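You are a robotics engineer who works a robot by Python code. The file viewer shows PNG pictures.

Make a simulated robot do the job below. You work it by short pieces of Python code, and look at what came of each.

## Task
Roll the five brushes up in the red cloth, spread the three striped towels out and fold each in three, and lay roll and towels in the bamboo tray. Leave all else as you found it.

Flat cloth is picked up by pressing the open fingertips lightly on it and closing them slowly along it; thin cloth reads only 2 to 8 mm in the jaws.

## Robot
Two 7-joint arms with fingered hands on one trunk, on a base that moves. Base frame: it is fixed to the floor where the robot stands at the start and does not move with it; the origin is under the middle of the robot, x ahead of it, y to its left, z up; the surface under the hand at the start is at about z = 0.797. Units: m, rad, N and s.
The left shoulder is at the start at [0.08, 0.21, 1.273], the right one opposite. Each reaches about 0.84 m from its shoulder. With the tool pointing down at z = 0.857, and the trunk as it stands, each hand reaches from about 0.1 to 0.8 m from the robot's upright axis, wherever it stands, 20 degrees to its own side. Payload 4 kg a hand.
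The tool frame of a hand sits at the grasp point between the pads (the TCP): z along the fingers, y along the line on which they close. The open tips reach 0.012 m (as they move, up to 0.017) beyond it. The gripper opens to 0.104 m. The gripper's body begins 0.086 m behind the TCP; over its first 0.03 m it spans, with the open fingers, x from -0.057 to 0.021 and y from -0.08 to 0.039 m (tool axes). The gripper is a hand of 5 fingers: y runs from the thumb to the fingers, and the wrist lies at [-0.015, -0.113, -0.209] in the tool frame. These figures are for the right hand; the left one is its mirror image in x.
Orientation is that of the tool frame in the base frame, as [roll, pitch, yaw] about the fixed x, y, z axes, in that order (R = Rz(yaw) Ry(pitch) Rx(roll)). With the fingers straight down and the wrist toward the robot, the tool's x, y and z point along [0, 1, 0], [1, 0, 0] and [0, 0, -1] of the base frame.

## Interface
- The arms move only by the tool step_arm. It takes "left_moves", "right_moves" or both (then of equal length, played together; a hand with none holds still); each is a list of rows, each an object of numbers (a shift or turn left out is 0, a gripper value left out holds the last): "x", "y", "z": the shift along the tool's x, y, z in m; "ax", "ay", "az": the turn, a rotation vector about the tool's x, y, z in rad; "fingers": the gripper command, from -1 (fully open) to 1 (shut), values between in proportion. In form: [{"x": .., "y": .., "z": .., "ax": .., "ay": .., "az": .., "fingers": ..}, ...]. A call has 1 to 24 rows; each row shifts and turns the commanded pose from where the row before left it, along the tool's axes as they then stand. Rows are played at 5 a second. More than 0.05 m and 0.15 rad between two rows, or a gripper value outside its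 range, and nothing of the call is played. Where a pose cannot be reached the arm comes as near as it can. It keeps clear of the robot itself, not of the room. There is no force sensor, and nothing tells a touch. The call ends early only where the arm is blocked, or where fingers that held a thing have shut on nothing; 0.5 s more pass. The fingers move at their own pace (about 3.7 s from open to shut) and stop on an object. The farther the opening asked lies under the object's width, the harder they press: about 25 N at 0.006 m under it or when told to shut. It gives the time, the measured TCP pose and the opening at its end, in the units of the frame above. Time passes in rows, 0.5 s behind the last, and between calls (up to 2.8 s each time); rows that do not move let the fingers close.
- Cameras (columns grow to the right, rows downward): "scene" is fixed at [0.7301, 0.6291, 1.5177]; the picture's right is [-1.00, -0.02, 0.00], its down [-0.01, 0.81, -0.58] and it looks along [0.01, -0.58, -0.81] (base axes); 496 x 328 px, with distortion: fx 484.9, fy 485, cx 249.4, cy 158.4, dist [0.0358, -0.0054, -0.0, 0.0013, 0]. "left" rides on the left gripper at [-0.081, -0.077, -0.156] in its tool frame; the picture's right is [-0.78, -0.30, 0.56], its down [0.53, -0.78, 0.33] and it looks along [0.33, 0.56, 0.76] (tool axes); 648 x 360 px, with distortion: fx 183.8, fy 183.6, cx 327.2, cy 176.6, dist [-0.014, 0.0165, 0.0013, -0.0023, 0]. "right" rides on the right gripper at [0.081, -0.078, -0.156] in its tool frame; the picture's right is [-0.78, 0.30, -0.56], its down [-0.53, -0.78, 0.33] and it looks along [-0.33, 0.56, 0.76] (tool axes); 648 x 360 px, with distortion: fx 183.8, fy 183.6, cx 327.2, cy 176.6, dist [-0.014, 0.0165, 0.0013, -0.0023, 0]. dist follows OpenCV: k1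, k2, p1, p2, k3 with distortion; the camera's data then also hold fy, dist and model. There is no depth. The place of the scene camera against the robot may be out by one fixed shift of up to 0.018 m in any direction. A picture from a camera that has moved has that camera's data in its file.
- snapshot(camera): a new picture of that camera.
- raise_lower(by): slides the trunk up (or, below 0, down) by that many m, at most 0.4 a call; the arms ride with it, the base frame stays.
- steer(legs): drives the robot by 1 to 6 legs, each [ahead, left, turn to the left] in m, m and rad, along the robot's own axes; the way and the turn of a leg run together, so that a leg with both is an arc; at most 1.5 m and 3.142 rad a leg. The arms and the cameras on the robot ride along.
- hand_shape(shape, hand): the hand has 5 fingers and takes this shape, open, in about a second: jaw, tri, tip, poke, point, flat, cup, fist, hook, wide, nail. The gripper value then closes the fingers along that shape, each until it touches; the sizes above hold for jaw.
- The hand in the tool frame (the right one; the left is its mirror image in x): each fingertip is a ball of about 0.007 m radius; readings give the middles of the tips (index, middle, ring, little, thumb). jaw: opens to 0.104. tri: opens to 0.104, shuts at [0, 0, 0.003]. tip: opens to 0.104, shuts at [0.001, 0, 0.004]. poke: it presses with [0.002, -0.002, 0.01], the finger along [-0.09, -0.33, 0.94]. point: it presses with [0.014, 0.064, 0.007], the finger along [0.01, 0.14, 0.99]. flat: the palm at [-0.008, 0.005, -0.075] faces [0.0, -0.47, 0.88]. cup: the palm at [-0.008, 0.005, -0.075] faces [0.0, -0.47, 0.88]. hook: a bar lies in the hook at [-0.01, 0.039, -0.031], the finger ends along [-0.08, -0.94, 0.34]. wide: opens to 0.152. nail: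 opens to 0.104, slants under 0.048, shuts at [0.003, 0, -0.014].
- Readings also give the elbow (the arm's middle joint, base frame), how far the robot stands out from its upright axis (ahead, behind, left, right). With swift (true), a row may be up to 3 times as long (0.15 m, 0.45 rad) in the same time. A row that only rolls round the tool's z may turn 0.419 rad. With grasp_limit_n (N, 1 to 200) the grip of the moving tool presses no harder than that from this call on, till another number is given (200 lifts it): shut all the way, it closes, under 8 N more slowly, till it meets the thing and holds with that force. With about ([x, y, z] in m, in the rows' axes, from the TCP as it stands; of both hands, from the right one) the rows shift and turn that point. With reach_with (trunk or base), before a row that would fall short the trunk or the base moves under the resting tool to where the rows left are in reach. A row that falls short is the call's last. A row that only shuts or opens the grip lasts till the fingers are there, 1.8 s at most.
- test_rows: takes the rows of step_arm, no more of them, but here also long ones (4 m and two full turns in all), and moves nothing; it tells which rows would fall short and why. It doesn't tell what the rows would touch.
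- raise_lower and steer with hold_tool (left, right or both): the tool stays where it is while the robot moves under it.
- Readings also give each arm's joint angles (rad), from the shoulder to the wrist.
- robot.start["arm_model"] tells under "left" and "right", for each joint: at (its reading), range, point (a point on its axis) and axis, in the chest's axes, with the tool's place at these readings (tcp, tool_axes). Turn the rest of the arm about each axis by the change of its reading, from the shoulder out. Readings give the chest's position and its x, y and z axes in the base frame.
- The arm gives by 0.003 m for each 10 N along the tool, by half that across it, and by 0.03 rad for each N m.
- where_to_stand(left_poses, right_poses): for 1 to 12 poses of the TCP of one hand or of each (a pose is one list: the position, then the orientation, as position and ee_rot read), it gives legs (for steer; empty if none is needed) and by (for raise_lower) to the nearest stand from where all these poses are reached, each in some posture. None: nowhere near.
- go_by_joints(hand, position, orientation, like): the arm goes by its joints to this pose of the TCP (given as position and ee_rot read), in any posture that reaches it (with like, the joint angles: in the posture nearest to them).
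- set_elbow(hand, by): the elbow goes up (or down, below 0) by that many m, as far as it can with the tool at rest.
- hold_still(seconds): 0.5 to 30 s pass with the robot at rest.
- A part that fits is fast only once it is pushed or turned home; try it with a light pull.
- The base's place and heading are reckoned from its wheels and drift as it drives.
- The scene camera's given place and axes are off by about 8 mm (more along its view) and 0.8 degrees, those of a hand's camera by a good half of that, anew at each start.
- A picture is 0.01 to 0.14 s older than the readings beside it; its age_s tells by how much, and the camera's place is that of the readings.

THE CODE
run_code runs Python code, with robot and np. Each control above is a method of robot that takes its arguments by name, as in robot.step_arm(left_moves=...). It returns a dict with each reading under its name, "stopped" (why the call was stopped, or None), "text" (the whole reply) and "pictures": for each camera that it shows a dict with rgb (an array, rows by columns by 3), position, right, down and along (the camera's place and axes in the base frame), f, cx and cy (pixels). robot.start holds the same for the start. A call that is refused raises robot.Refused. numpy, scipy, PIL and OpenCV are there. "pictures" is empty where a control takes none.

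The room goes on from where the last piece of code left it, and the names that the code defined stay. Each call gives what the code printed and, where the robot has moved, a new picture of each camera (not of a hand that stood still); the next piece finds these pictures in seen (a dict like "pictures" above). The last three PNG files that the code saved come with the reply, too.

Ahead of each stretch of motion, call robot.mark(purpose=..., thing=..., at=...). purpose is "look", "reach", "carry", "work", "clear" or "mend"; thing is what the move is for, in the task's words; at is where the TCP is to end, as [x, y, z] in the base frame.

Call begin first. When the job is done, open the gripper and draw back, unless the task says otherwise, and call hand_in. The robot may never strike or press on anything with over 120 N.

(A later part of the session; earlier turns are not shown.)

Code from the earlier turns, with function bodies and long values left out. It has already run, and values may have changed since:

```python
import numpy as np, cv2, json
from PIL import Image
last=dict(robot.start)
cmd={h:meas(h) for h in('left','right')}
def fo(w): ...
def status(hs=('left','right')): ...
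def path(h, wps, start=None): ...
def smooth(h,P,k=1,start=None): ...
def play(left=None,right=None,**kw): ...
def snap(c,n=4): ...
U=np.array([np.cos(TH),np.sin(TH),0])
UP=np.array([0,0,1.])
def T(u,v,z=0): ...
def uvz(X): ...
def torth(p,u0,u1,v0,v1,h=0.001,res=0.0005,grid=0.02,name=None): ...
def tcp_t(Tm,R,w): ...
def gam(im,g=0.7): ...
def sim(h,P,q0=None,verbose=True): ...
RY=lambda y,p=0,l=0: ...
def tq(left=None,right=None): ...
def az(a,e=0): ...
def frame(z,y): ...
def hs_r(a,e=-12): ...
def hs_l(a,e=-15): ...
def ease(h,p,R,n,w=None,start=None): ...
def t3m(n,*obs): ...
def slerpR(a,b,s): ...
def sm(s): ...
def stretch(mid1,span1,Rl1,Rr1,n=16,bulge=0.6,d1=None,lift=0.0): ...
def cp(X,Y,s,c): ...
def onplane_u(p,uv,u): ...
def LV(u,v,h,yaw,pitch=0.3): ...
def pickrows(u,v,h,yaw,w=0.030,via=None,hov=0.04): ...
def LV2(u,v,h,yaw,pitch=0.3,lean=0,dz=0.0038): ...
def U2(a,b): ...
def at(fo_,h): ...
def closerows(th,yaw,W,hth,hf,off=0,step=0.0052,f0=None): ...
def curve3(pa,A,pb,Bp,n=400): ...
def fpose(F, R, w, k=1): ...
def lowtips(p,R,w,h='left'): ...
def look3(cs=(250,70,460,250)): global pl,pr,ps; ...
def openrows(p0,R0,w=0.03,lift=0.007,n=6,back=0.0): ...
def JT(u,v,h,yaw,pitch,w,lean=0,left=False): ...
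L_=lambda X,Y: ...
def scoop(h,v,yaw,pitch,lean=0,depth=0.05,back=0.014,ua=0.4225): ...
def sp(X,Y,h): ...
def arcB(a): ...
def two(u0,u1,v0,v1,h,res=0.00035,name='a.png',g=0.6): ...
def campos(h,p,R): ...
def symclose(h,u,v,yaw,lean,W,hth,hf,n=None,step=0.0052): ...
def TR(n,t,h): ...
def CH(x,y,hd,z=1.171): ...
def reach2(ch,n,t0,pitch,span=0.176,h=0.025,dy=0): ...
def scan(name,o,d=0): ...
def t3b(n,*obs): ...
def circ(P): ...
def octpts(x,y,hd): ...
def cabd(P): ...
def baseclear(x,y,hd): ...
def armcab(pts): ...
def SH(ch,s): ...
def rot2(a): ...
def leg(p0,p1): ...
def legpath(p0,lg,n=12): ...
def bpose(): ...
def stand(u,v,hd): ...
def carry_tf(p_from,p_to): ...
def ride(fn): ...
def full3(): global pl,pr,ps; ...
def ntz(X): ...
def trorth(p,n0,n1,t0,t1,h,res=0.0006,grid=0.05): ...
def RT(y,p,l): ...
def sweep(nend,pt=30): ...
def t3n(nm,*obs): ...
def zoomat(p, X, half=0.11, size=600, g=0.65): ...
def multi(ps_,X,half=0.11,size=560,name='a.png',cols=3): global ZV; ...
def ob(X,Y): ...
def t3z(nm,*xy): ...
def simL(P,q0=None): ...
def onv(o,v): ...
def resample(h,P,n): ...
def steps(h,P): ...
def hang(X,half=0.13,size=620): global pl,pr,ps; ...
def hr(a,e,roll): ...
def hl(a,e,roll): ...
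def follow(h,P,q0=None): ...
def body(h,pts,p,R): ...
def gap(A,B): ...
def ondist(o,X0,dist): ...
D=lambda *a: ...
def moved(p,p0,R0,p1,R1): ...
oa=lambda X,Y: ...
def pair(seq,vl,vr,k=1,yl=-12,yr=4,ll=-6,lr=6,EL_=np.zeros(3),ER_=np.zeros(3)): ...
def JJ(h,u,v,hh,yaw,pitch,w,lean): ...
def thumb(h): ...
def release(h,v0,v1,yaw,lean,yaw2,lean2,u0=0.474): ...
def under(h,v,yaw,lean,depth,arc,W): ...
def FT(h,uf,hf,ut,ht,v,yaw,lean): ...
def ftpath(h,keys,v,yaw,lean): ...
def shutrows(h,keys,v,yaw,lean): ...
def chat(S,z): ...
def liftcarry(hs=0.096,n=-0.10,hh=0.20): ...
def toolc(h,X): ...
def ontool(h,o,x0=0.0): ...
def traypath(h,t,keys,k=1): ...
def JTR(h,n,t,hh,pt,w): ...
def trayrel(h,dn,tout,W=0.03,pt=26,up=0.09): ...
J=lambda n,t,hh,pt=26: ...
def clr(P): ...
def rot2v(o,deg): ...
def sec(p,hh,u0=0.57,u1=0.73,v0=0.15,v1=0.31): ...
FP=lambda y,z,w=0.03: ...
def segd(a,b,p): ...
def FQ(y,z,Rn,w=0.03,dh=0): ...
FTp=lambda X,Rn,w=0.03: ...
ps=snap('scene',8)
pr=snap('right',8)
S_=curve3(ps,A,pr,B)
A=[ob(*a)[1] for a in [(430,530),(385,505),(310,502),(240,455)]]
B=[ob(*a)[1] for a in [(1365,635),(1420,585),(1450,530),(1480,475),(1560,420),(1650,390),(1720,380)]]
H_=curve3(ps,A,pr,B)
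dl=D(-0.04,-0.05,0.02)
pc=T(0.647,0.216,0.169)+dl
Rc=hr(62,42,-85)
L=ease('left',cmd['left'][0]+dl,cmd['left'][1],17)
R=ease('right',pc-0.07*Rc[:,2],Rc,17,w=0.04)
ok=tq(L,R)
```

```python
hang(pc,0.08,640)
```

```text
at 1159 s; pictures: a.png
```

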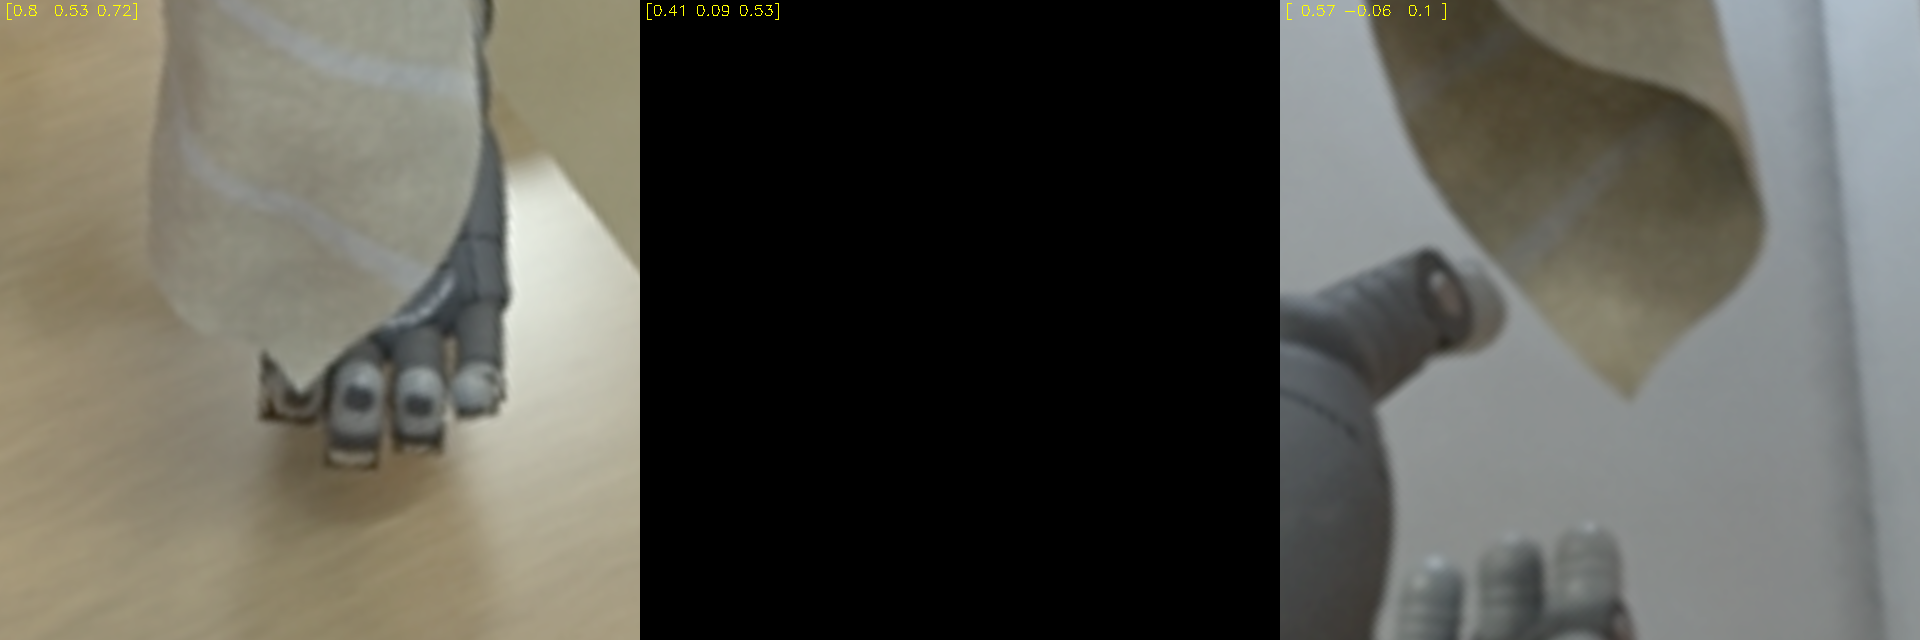

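```python
C3=t3z('tip',(301,392),(1631,401));SE=t3z('stripe end',(425,280),(1510,268));print(toolc('right',C3),toolc('right',SE))
A=[ob(*a)[1] for a in [(262,347),(200,332),(160,290)]];B=[ob(*a)[1] for a in [(1631,401),(1665,340),(1720,295),(1755,260),(1766,220)]]
print([toolc('right',T(*x[:3])) for x in curve3(ps,A,pr,B)])
hang(pc,0.08,640)
```

```text
tip [0.616 0.171 0.17 ] [0.4 0.4]
stripe end [0.585 0.18  0.208] [0. 0.]
[0.0031 0.0209 0.0641] [-0.025  -0.0138  0.0844]
[array([0.0134, 0.0096, 0.0645]), array([0.0283, 0.0043, 0.0827]), array([ 0.0397, -0.0047,  0.0764])]
at 1159 s; pictures: a.png
```

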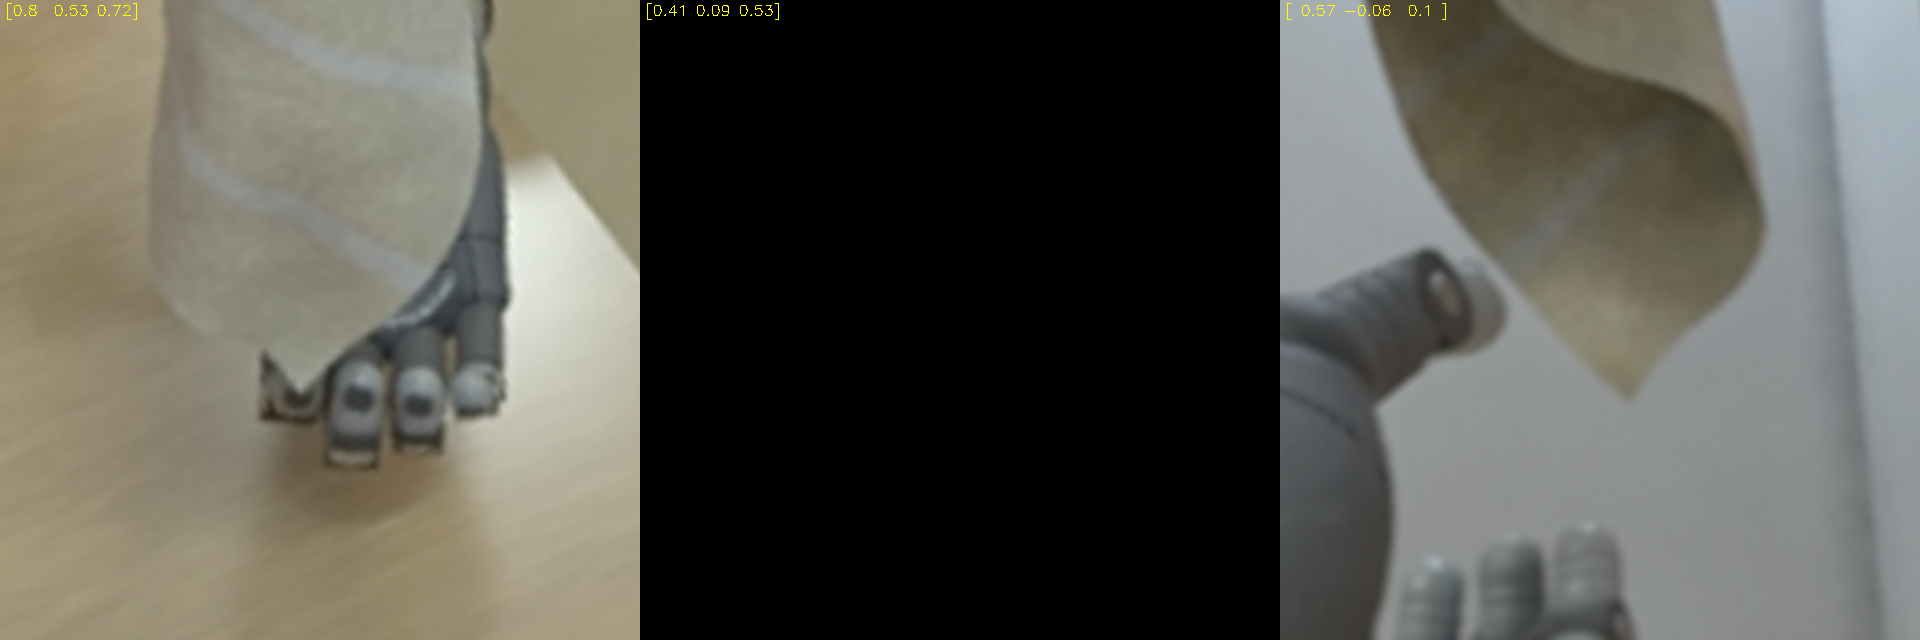

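```python
p,Q=cmd['right'];pg=p+Q@np.array([0.0065,0.0,0.076])
R=path('right',[(p+Q@np.array([0.006,0.007,0.045]),Q,None,3),(p+Q@np.array([0.0065,0.006,0.076]),Q,None,3),(pg,Q,0.034,1)]);R=smooth('right',R,1)+[(pg,Q,1.0)]
ok=tq(right=R);print(ok)
if ok[0]: play(right=R,grasp_limit_n=18);status(('right',));print(last['right_fingertips'])
hang(pg,0.06,640)
```

```text
(True, 'every row is in reach')
right p [0.5914 0.2345 0.9897] err mm [-0.4 -0.6 -0.7] rot [0.4 0.5 0.2] open 0.0 elbow [0.209, -0.099, 0.916] q [-0.623, 0.609, 0.344, 0.979, 1.545, -0.695, 1.375]
t 1163.1 stopped None chest [-0.0019, -0.0074, 1.1732]
[[0.0086, 0.0033, 0.0038], [-0.0116, 0.0037, 0.004], [-0.0277, -0.0003, -0.0008], [-0.0434, 0.0015, -0.0121], [-0.0004, -0.0054, 0.0035]]
at 1164 s; pictures: scene, right, a.png
```

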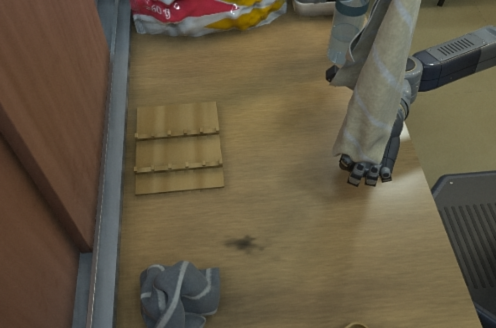

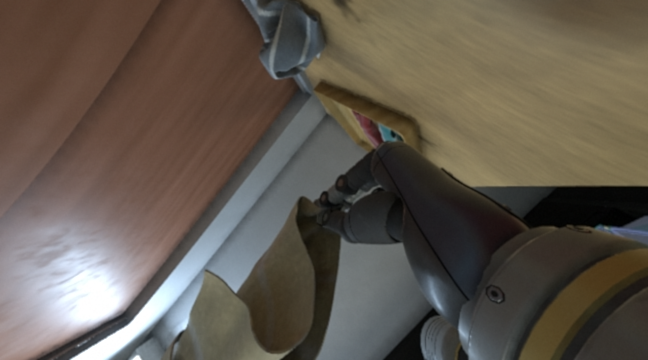

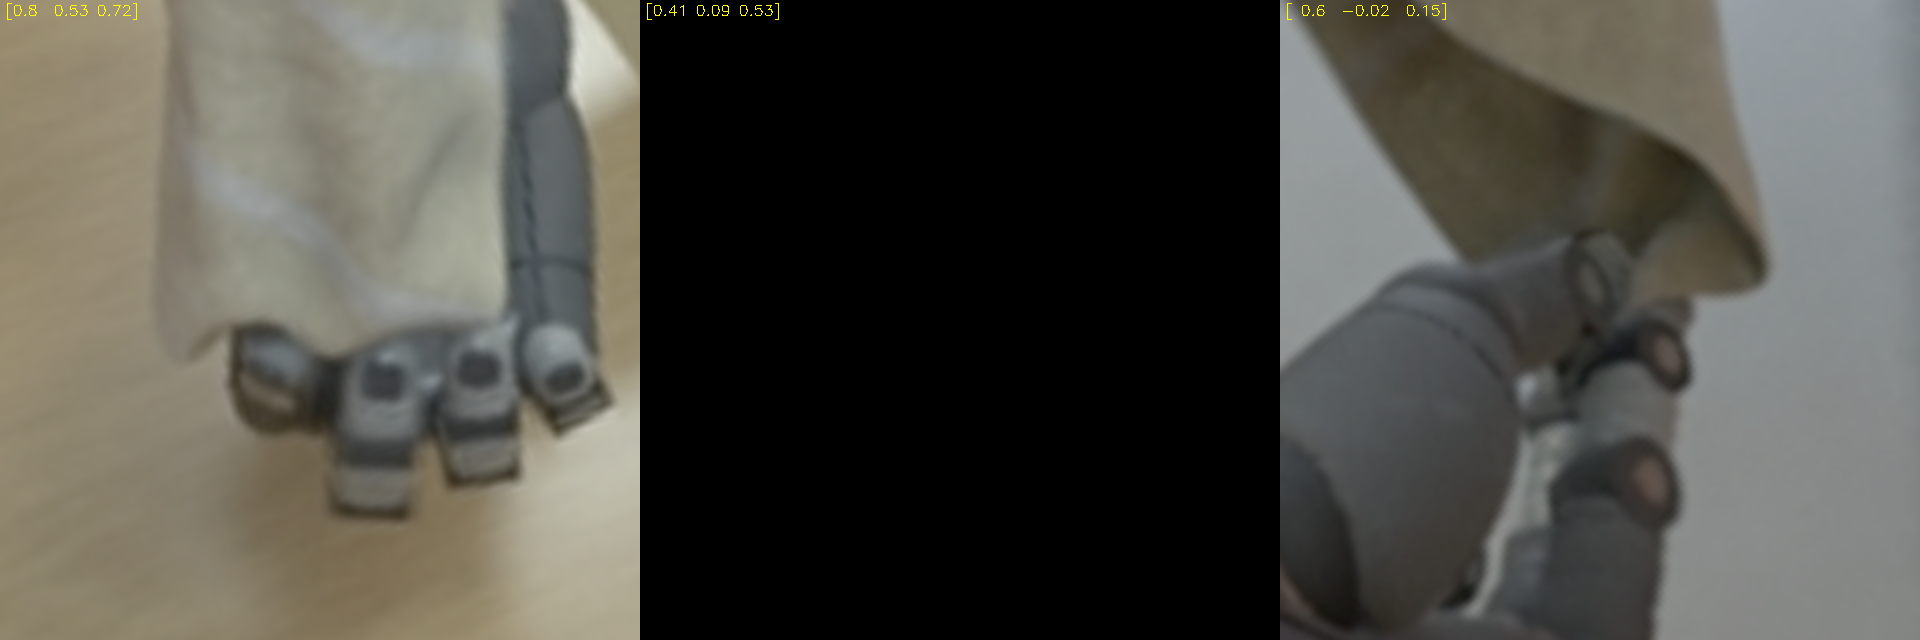

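```python
pl0,Rl0=cmd['left'];pr0,Rr0=cmd['right'];m0=(pl0+pr0)/2;d0=(pr0-pl0);s0=np.linalg.norm(d0);d0/=s0;print(s0)
def diag(m1,d1,s1,Rl1,Rrm,Rr1,n=26):
    L=[];R=[]
    for i in range(1,n+1):
        s=sm(i/n);d=d0*(1-s)+d1*s+U*0.9*s*(1-s);d/=np.linalg.norm(d);sp=s0+(s1-s0)*s-0.02*4*s*(1-s);m=m0+(m1-m0)*s
        t=i/n;t=0.7*t+0.3*sm(t)
        Rr=slerpR(Rr0,Rrm,t*2) if t<0.5 else slerpR(Rrm,Rr1,t*2-1)
        L.append((m-d*sp/2,slerpR(Rl0,Rl1,s),None));R.append((m+d*sp/2,Rr,None))
    return L,R
L,R=diag(T(0.55,0.125,0.33),az(-84),0.322,RY(-42,52),hr(52,5,0),RY(32,52))
print(tq(L,R),steps('left',L),steps('right',R));simL(L);sim('right',R);print([uvz(P[-1][0]).round(3) for P in(L,R)])
```

```text
0.3322393455665028
(True, 'every row is in reach') (0.016, 0.024) (0.015, 0.138)
L err 0.0000 cab 0.120 margin 0.51 elbow [0.2  0.35 0.14] [ 0.85  0.76 -0.19  1.61  1.56 -1.4  -0.77]
err 0.0000 bottle 0.065 margin 0.62 elbow_h 0.10 q [ 0.    0.58 -0.19  1.95  0.49 -0.98 -0.18]
[array([0.533, 0.285, 0.33 ]), array([ 0.567, -0.035,  0.33 ])]
at 1166 s; pictures: scene
```

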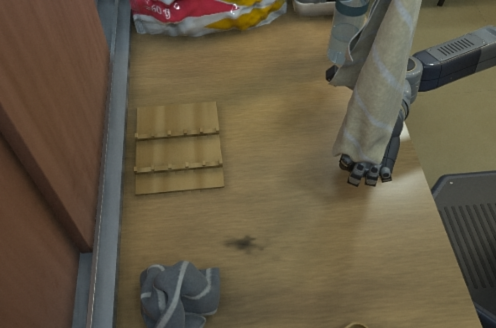

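```python
robot.mark(purpose='work',thing='beige striped towel',at=R[-1][0].tolist())
play(left=L,right=R);status()
```

```text
left p [0.4991 0.3437 1.1257] err mm [ 1.6  0.1 -1.3] rot [ 0.4 -0.1 -0.1] open 0.0 elbow [0.155, 0.372, 0.943] q [0.867, 0.763, -0.223, 1.614, 1.566, -1.384, -0.764]
right p [0.5671 0.0275 1.1251] err mm [-0.1 -1.8 -1.9] rot [-0.1  0.4  0.4] open 0.0 elbow [0.25, -0.221, 0.914] q [0.15, 0.593, -0.356, 1.955, 0.51, -0.944, -0.099]
t 1172.3 stopped None chest [-0.0023, -0.0075, 1.1732]
at 1172 s; pictures: scene, right, left
```

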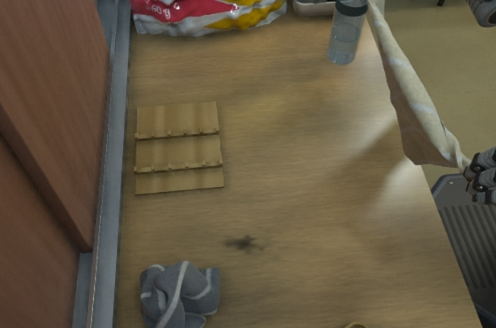

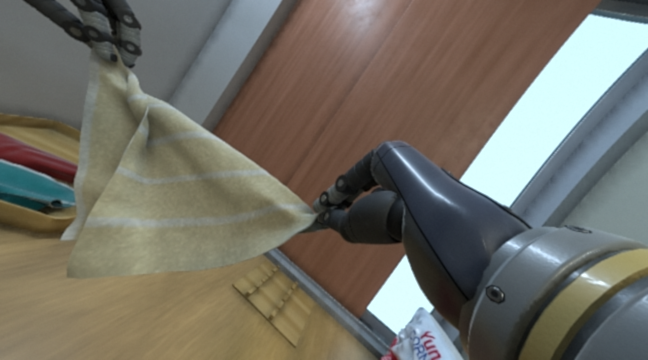

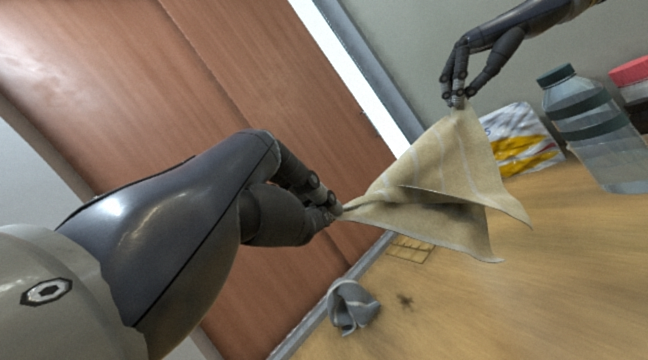

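```python
hang(T(0.55,0.125,0.26),0.2,640)
```

```text
at 1175 s; pictures: a.png
```

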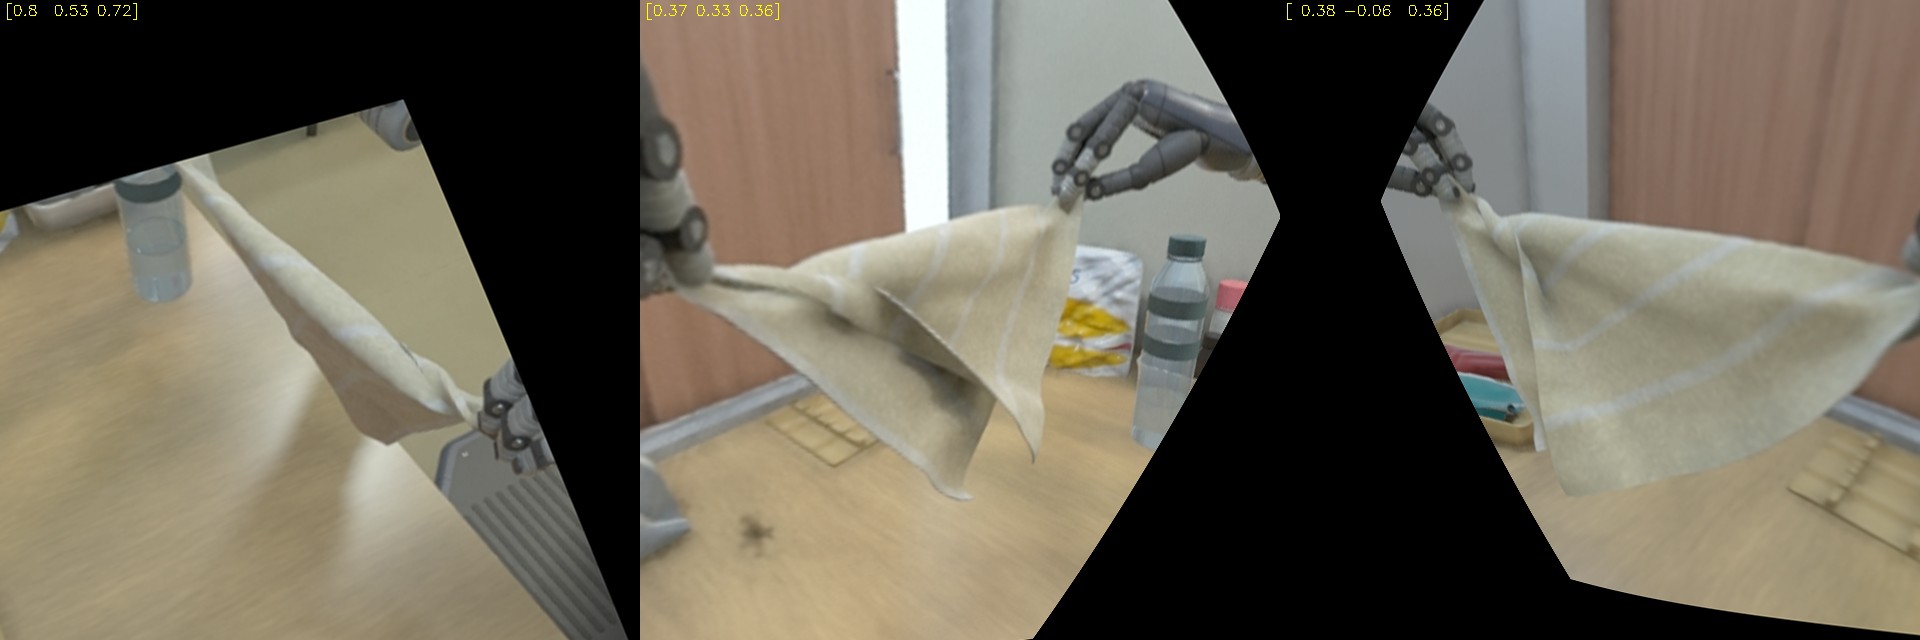

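```python
C2=t3z('C2',(970,497),(1540,452));C4=t3z('C4',(1034,462),(1570,495))
ps=snap('scene',8);pl=snap('left',8);pr=snap('right',8)
multi([ps,pl,pr],cmd['left'][0]+D(0.0,-0.025,-0.01),half=0.055,size=640,cols=3,name='a.png')
multi([pl,pr],cmd['right'][0]+D(0.0,0.025,-0.01),half=0.055,size=640,cols=2,name='b.png')
```

```text
C2 [0.518 0.153 0.159] [0.2 0.2]
C4 [0.504 0.102 0.163] [0.8 0.8]
at 1180 s; pictures: a.png, b.png
```

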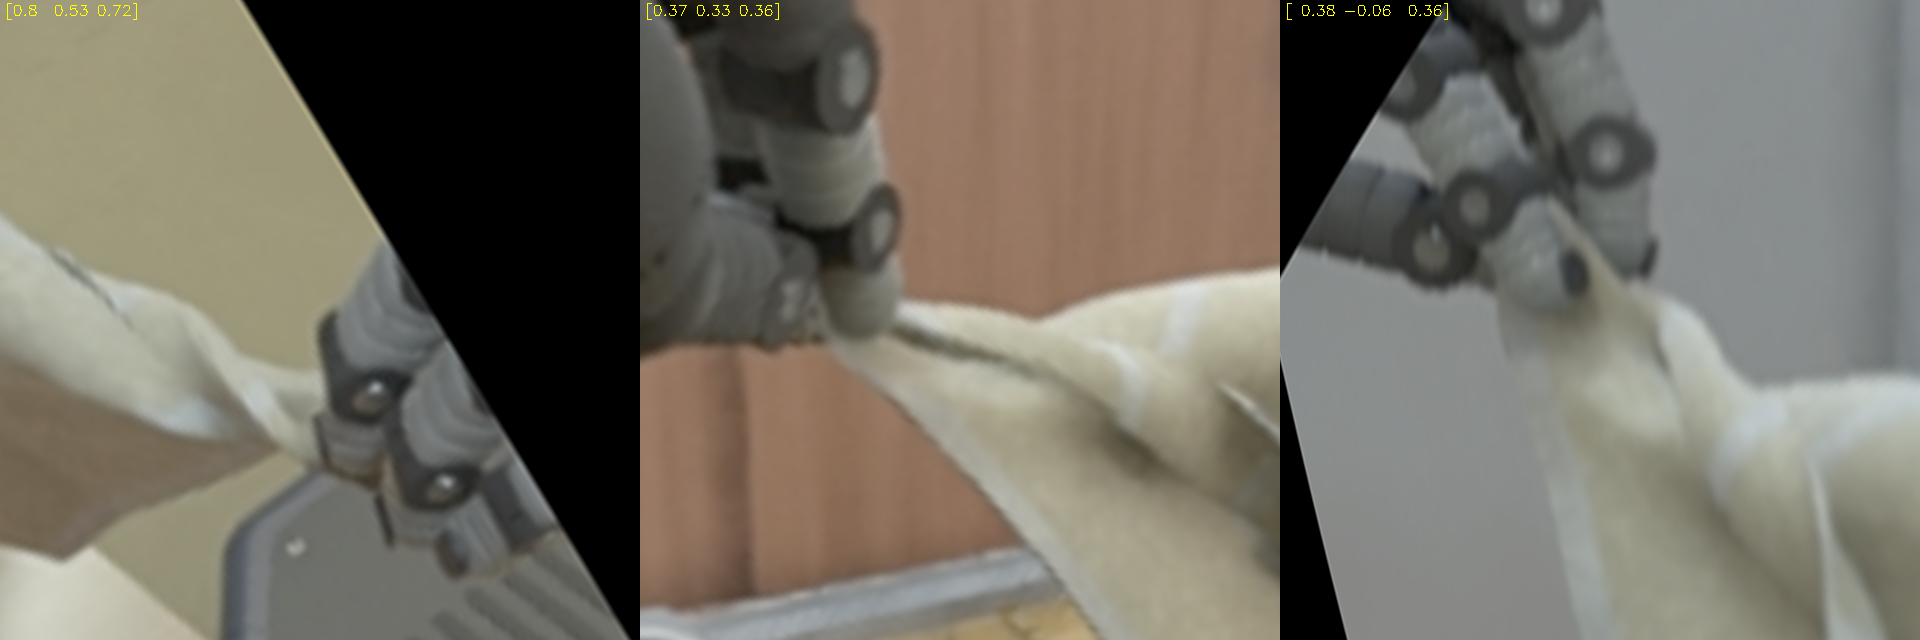

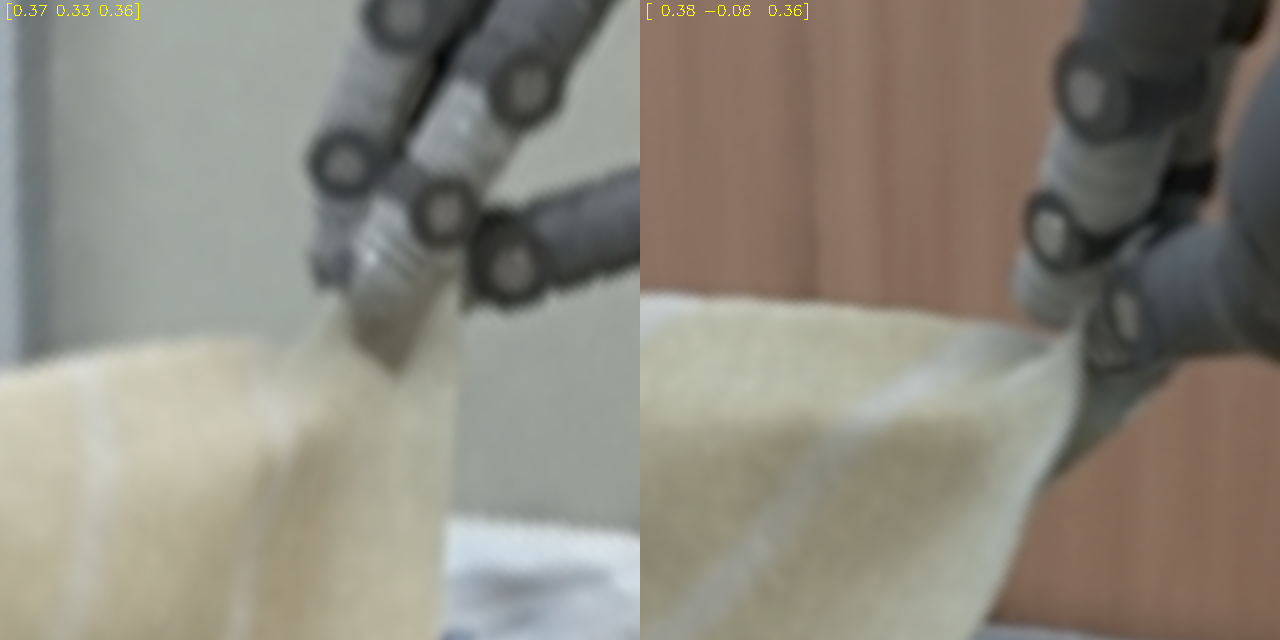

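```python
def tripose(s,hh,ang,C4t=(0.397,0.118),aL=0.185,aR=0.137):
    foot=T(*C4t,hh)+s*az(ang);dg=az(ang+90);return foot+aL*dg,foot-aR*dg
keys=[(0.035,0.235,-2,-30,42,20,40,5),(0.012,0.165,-2,-22,36,14,34,4),(0.02,0.146,-3,-22,34,14,32,1),(0.06,0.146,-9,-24,34,14,32,3),(0.11,0.130,-17,-28,34,16,32,3),(0.152,0.095,-24,-32,34,18,32,3),(0.176,0.058,-27,-36,34,20,32,2),(0.183,0.036,-28,-38,34,20,32,2)]
L=path('left',[(tripose(s,hh,an)[0],RY(yl,pl_),None,n) for s,hh,an,yl,pl_,yr,pr_,n in keys]);R=path('right',[(tripose(s,hh,an)[1],RY(yr,pr_),None,n) for s,hh,an,yl,pl_,yr,pr_,n in keys])
L=smooth('left',L,1);R=smooth('right',R,1)
print(tq(L,R),steps('left',L),steps('right',R));simL(L);sim('right',R);print([uvz(P[-1][0]).round(3) for P in(L,R)],[uvz(P[8][0]).round(3) for P in(L,R)])
```

```text
(True, 'every row is in reach') (0.027, 0.054) (0.034, 0.059)
L err 0.0000 cab 0.107 margin 0.46 elbow [0.19 0.29 0.11] [ 0.56  0.57 -0.41  1.09  1.33 -0.92 -1.24]
err 0.0000 bottle 0.088 margin 0.22 elbow_h 0.08 q [ 0.06 -0.13 -0.22  1.87  0.3  -0.57 -0.35]
[array([0.645, 0.195, 0.036]), array([ 0.494, -0.089,  0.036])] [array([0.42 , 0.302, 0.165]), array([ 0.407, -0.02 ,  0.165])]
at 1183 s; pictures: scene
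```

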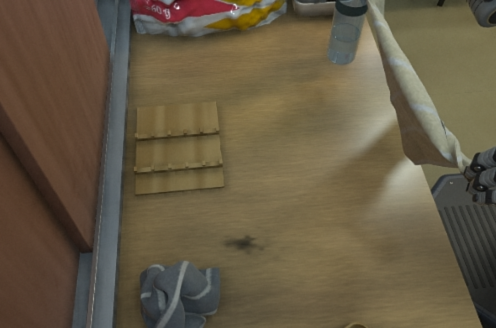

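```python
keys=[(0.07,0.235,-2,-32,42,22,40,5),(0.046,0.165,-3,-26,36,16,34,4),(0.048,0.146,-5,-26,34,16,32,1),(0.075,0.143,-10,-26,34,16,32,2),(0.112,0.128,-17,-28,34,16,32,3),(0.152,0.095,-24,-32,34,18,32,3),(0.175,0.058,-27,-36,34,20,32,2),(0.181,0.036,-28,-38,34,20,32,2)]
L=path('left',[(tripose(s,hh,an)[0],RY(yl,pl_),None,n) for s,hh,an,yl,pl_,yr,pr_,n in keys]);R=path('right',[(tripose(s,hh,an)[1],RY(yr,pr_),None,n) for s,hh,an,yl,pl_,yr,pr_,n in keys])
L=smooth('left',L,1);R=smooth('right',R,1);ok=tq(L,R);print(ok)
robot.mark(purpose='work',thing='beige striped towel',at=L[-1][0].tolist())
if ok[0]: play(left=L,right=R);status()
hang(T(0.50,0.07,0.0),0.2,640)
torth(ps,0.36,0.70,-0.14,0.26,0.004,res=0.0004,name='b.png');
```

```text
(True, 'every row is in reach')
left p [0.6161 0.2686 0.831 ] err mm [-1.2  0.6 -2. ] rot [ 0.4  0.2 -0.2] open 0.0 elbow [0.156, 0.305, 0.908] q [0.572, 0.555, -0.431, 1.112, 1.318, -0.918, -1.229]
right p [ 0.4982 -0.0299  0.8304] err mm [-1.1  1.7 -2.6] rot [-0.3  0.3  0.4] open 0.0 elbow [0.036, -0.217, 0.879] q [0.042, -0.145, -0.215, 1.874, 0.304, -0.553, -0.346]
t 1191.0 stopped None chest [-0.0028, -0.008, 1.1731]
at 1191 s; pictures: scene, right, left, a.png, b.png
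```

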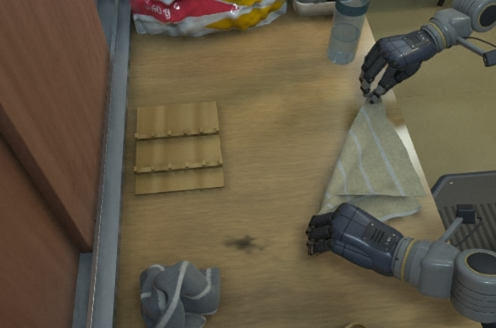

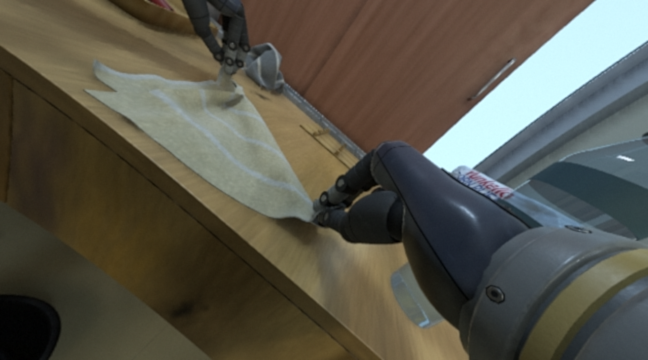

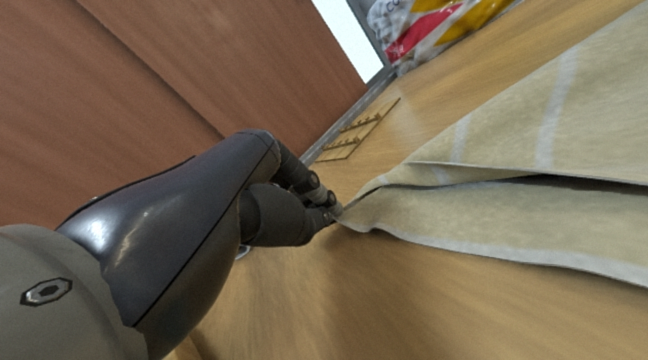

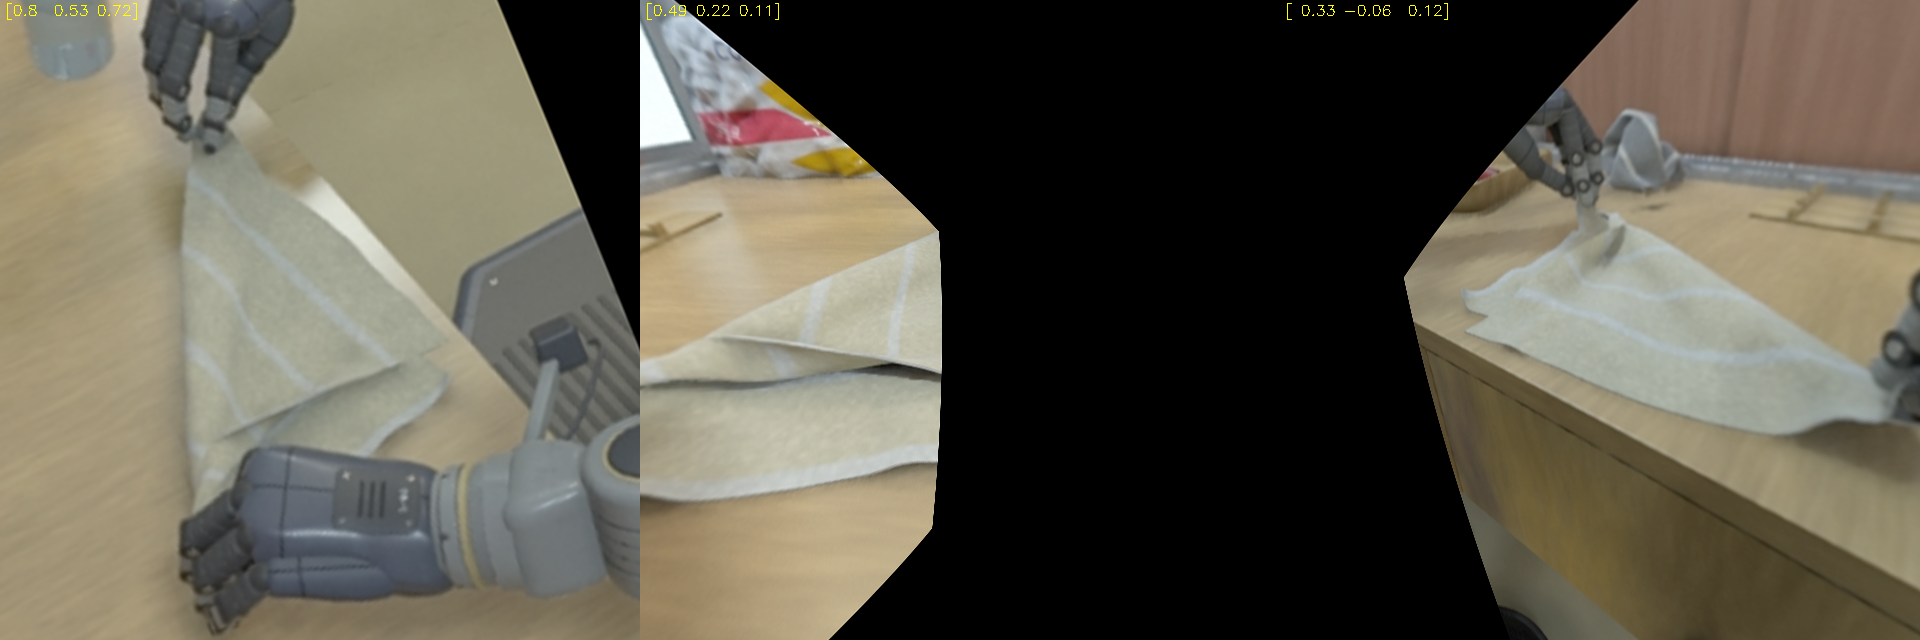

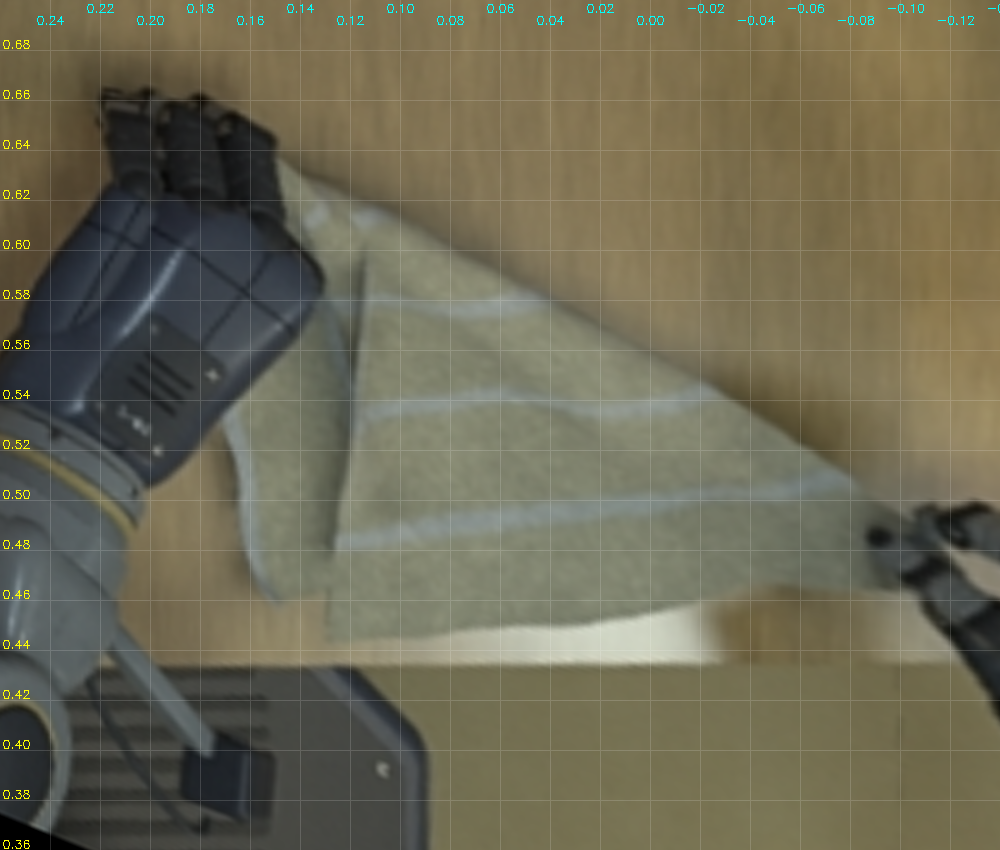

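```python
p0,Q0=cmd['left'];th=p0+Q0@np.array([0,-0.0078,0.003])
L=[(tcp_t(th,Q0,w),Q0,fo(max(w,0.0125)+0.002)) for w in(0.005,0.011,0.0165,0.022)]
P=path('left',[(tcp_t(th+0.03*az(142)+UP*0.004,Q0,0.035),Q0,0.035,3),(tcp_t(th+0.06*az(150)+UP*0.04,Q0,0.04),Q0,0.035,2),(*JJ('left',0.47,0.135,0.06,-15,36,0.035,-6),0.035,4),(*JJ('left',0.415,0.112,0.025,-2,36,0.032,-6),0.032,4)],start=L[-1])
L+=smooth('left',P,2,start=L[-1])
ok=tq(left=L);print(ok,steps('left',L));simL(L)
robot.mark(purpose='reach',thing='beige striped towel',at=T(0.425,0.112,0.005).tolist())
if ok[0]: play(left=L);status()
hang(T(0.47,0.10,0.0),0.1,640)
Image.fromarray(gam(np.hstack([torth(p,0.40,0.56,0.03,0.19,0.003,res=0.00026,grid=0.01) for p in(ps,pl,pr)]),0.7)).save('b.png')
```

```text
(True, 'every row is in reach') (0.035, 0.088)
L err 0.0000 cab 0.167 margin 0.52 elbow [-0.08  0.1   0.14] [ 0.65 -0.58 -0.55  2.04  0.53 -0.38 -0.78]
left p [0.4152 0.1599 0.8387] err mm [-1.4  0.   0.3] rot [0.2 0.1 0.2] open 0.0309 elbow [-0.096, 0.123, 0.925] q [0.473, -0.541, -0.464, 2.047, 0.333, -0.333, -0.51]
right p [ 0.498  -0.0298  0.8302] err mm [-1.3  1.8 -2.8] rot [-0.3  0.5  0.3] open 0.0 elbow [0.036, -0.217, 0.879] q [0.042, -0.143, -0.216, 1.871, 0.302, -0.552, -0.342]
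t 1195.5 stopped None chest [-0.0039, -0.0087, 1.1734]
at 1195 s; pictures: scene, left, a.png, b.png
```

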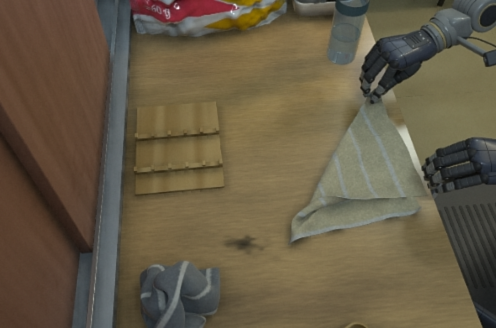

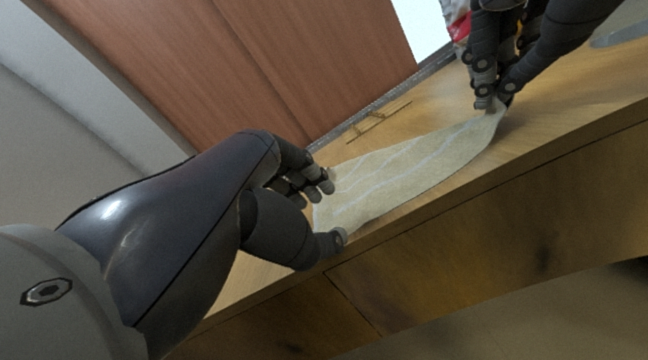

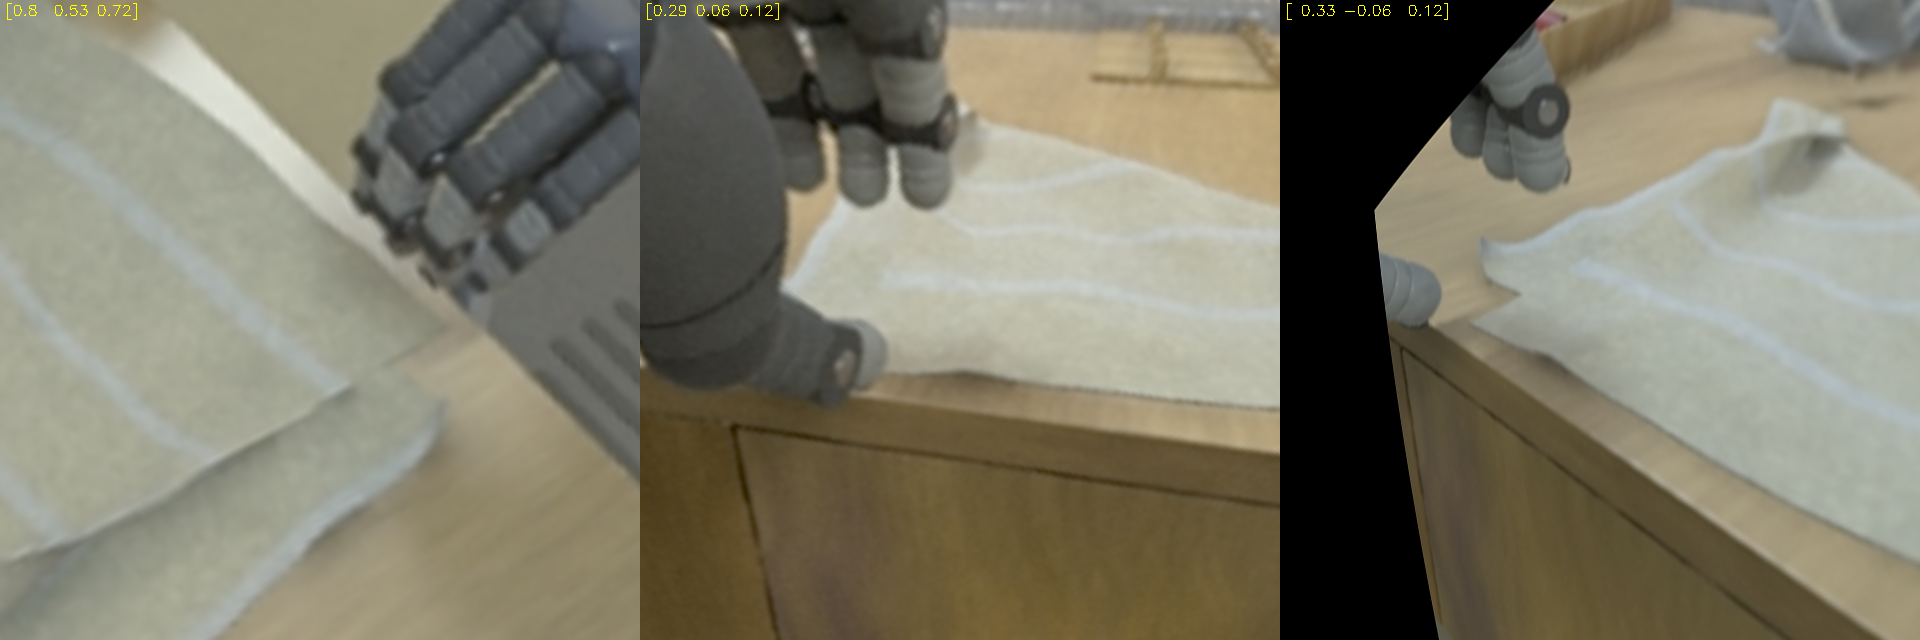

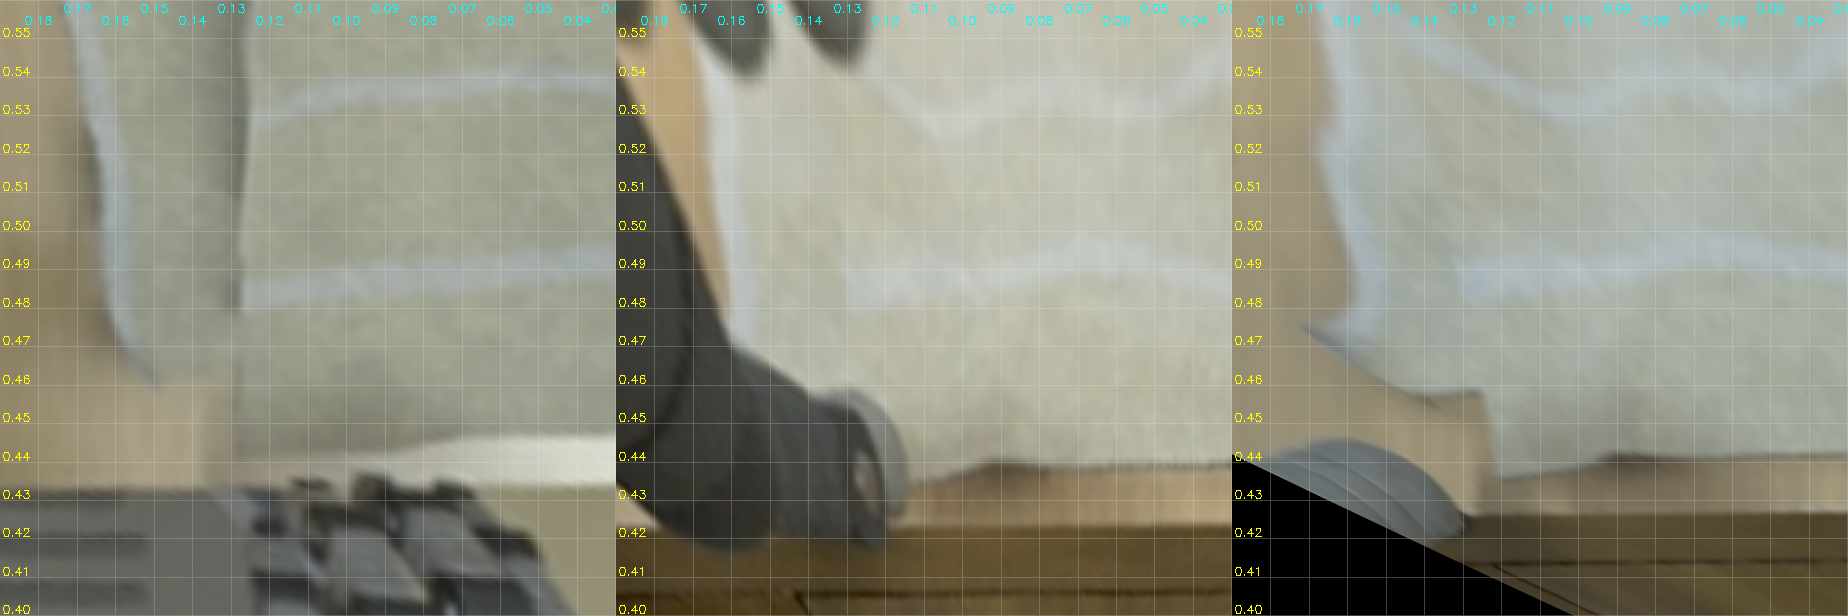

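```python
import inspect
status()
```

```text
left p [0.4152 0.1599 0.8387] err mm [-1.4  0.   0.3] rot [0.2 0.1 0.2] open 0.0309 elbow [-0.096, 0.123, 0.925] q [0.473, -0.541, -0.464, 2.047, 0.333, -0.333, -0.51]
right p [ 0.498  -0.0298  0.8302] err mm [-1.3  1.8 -2.8] rot [-0.3  0.5  0.3] open 0.0 elbow [0.036, -0.217, 0.879] q [0.042, -0.143, -0.216, 1.871, 0.302, -0.552, -0.342]
t 1195.5 stopped None chest [-0.0039, -0.0087, 1.1734]
at 1195 s; pictures: none, as the robot has not moved
```

```python
look3()
```

```text
at 1195 s; pictures: a.png, b.png, c.png
```

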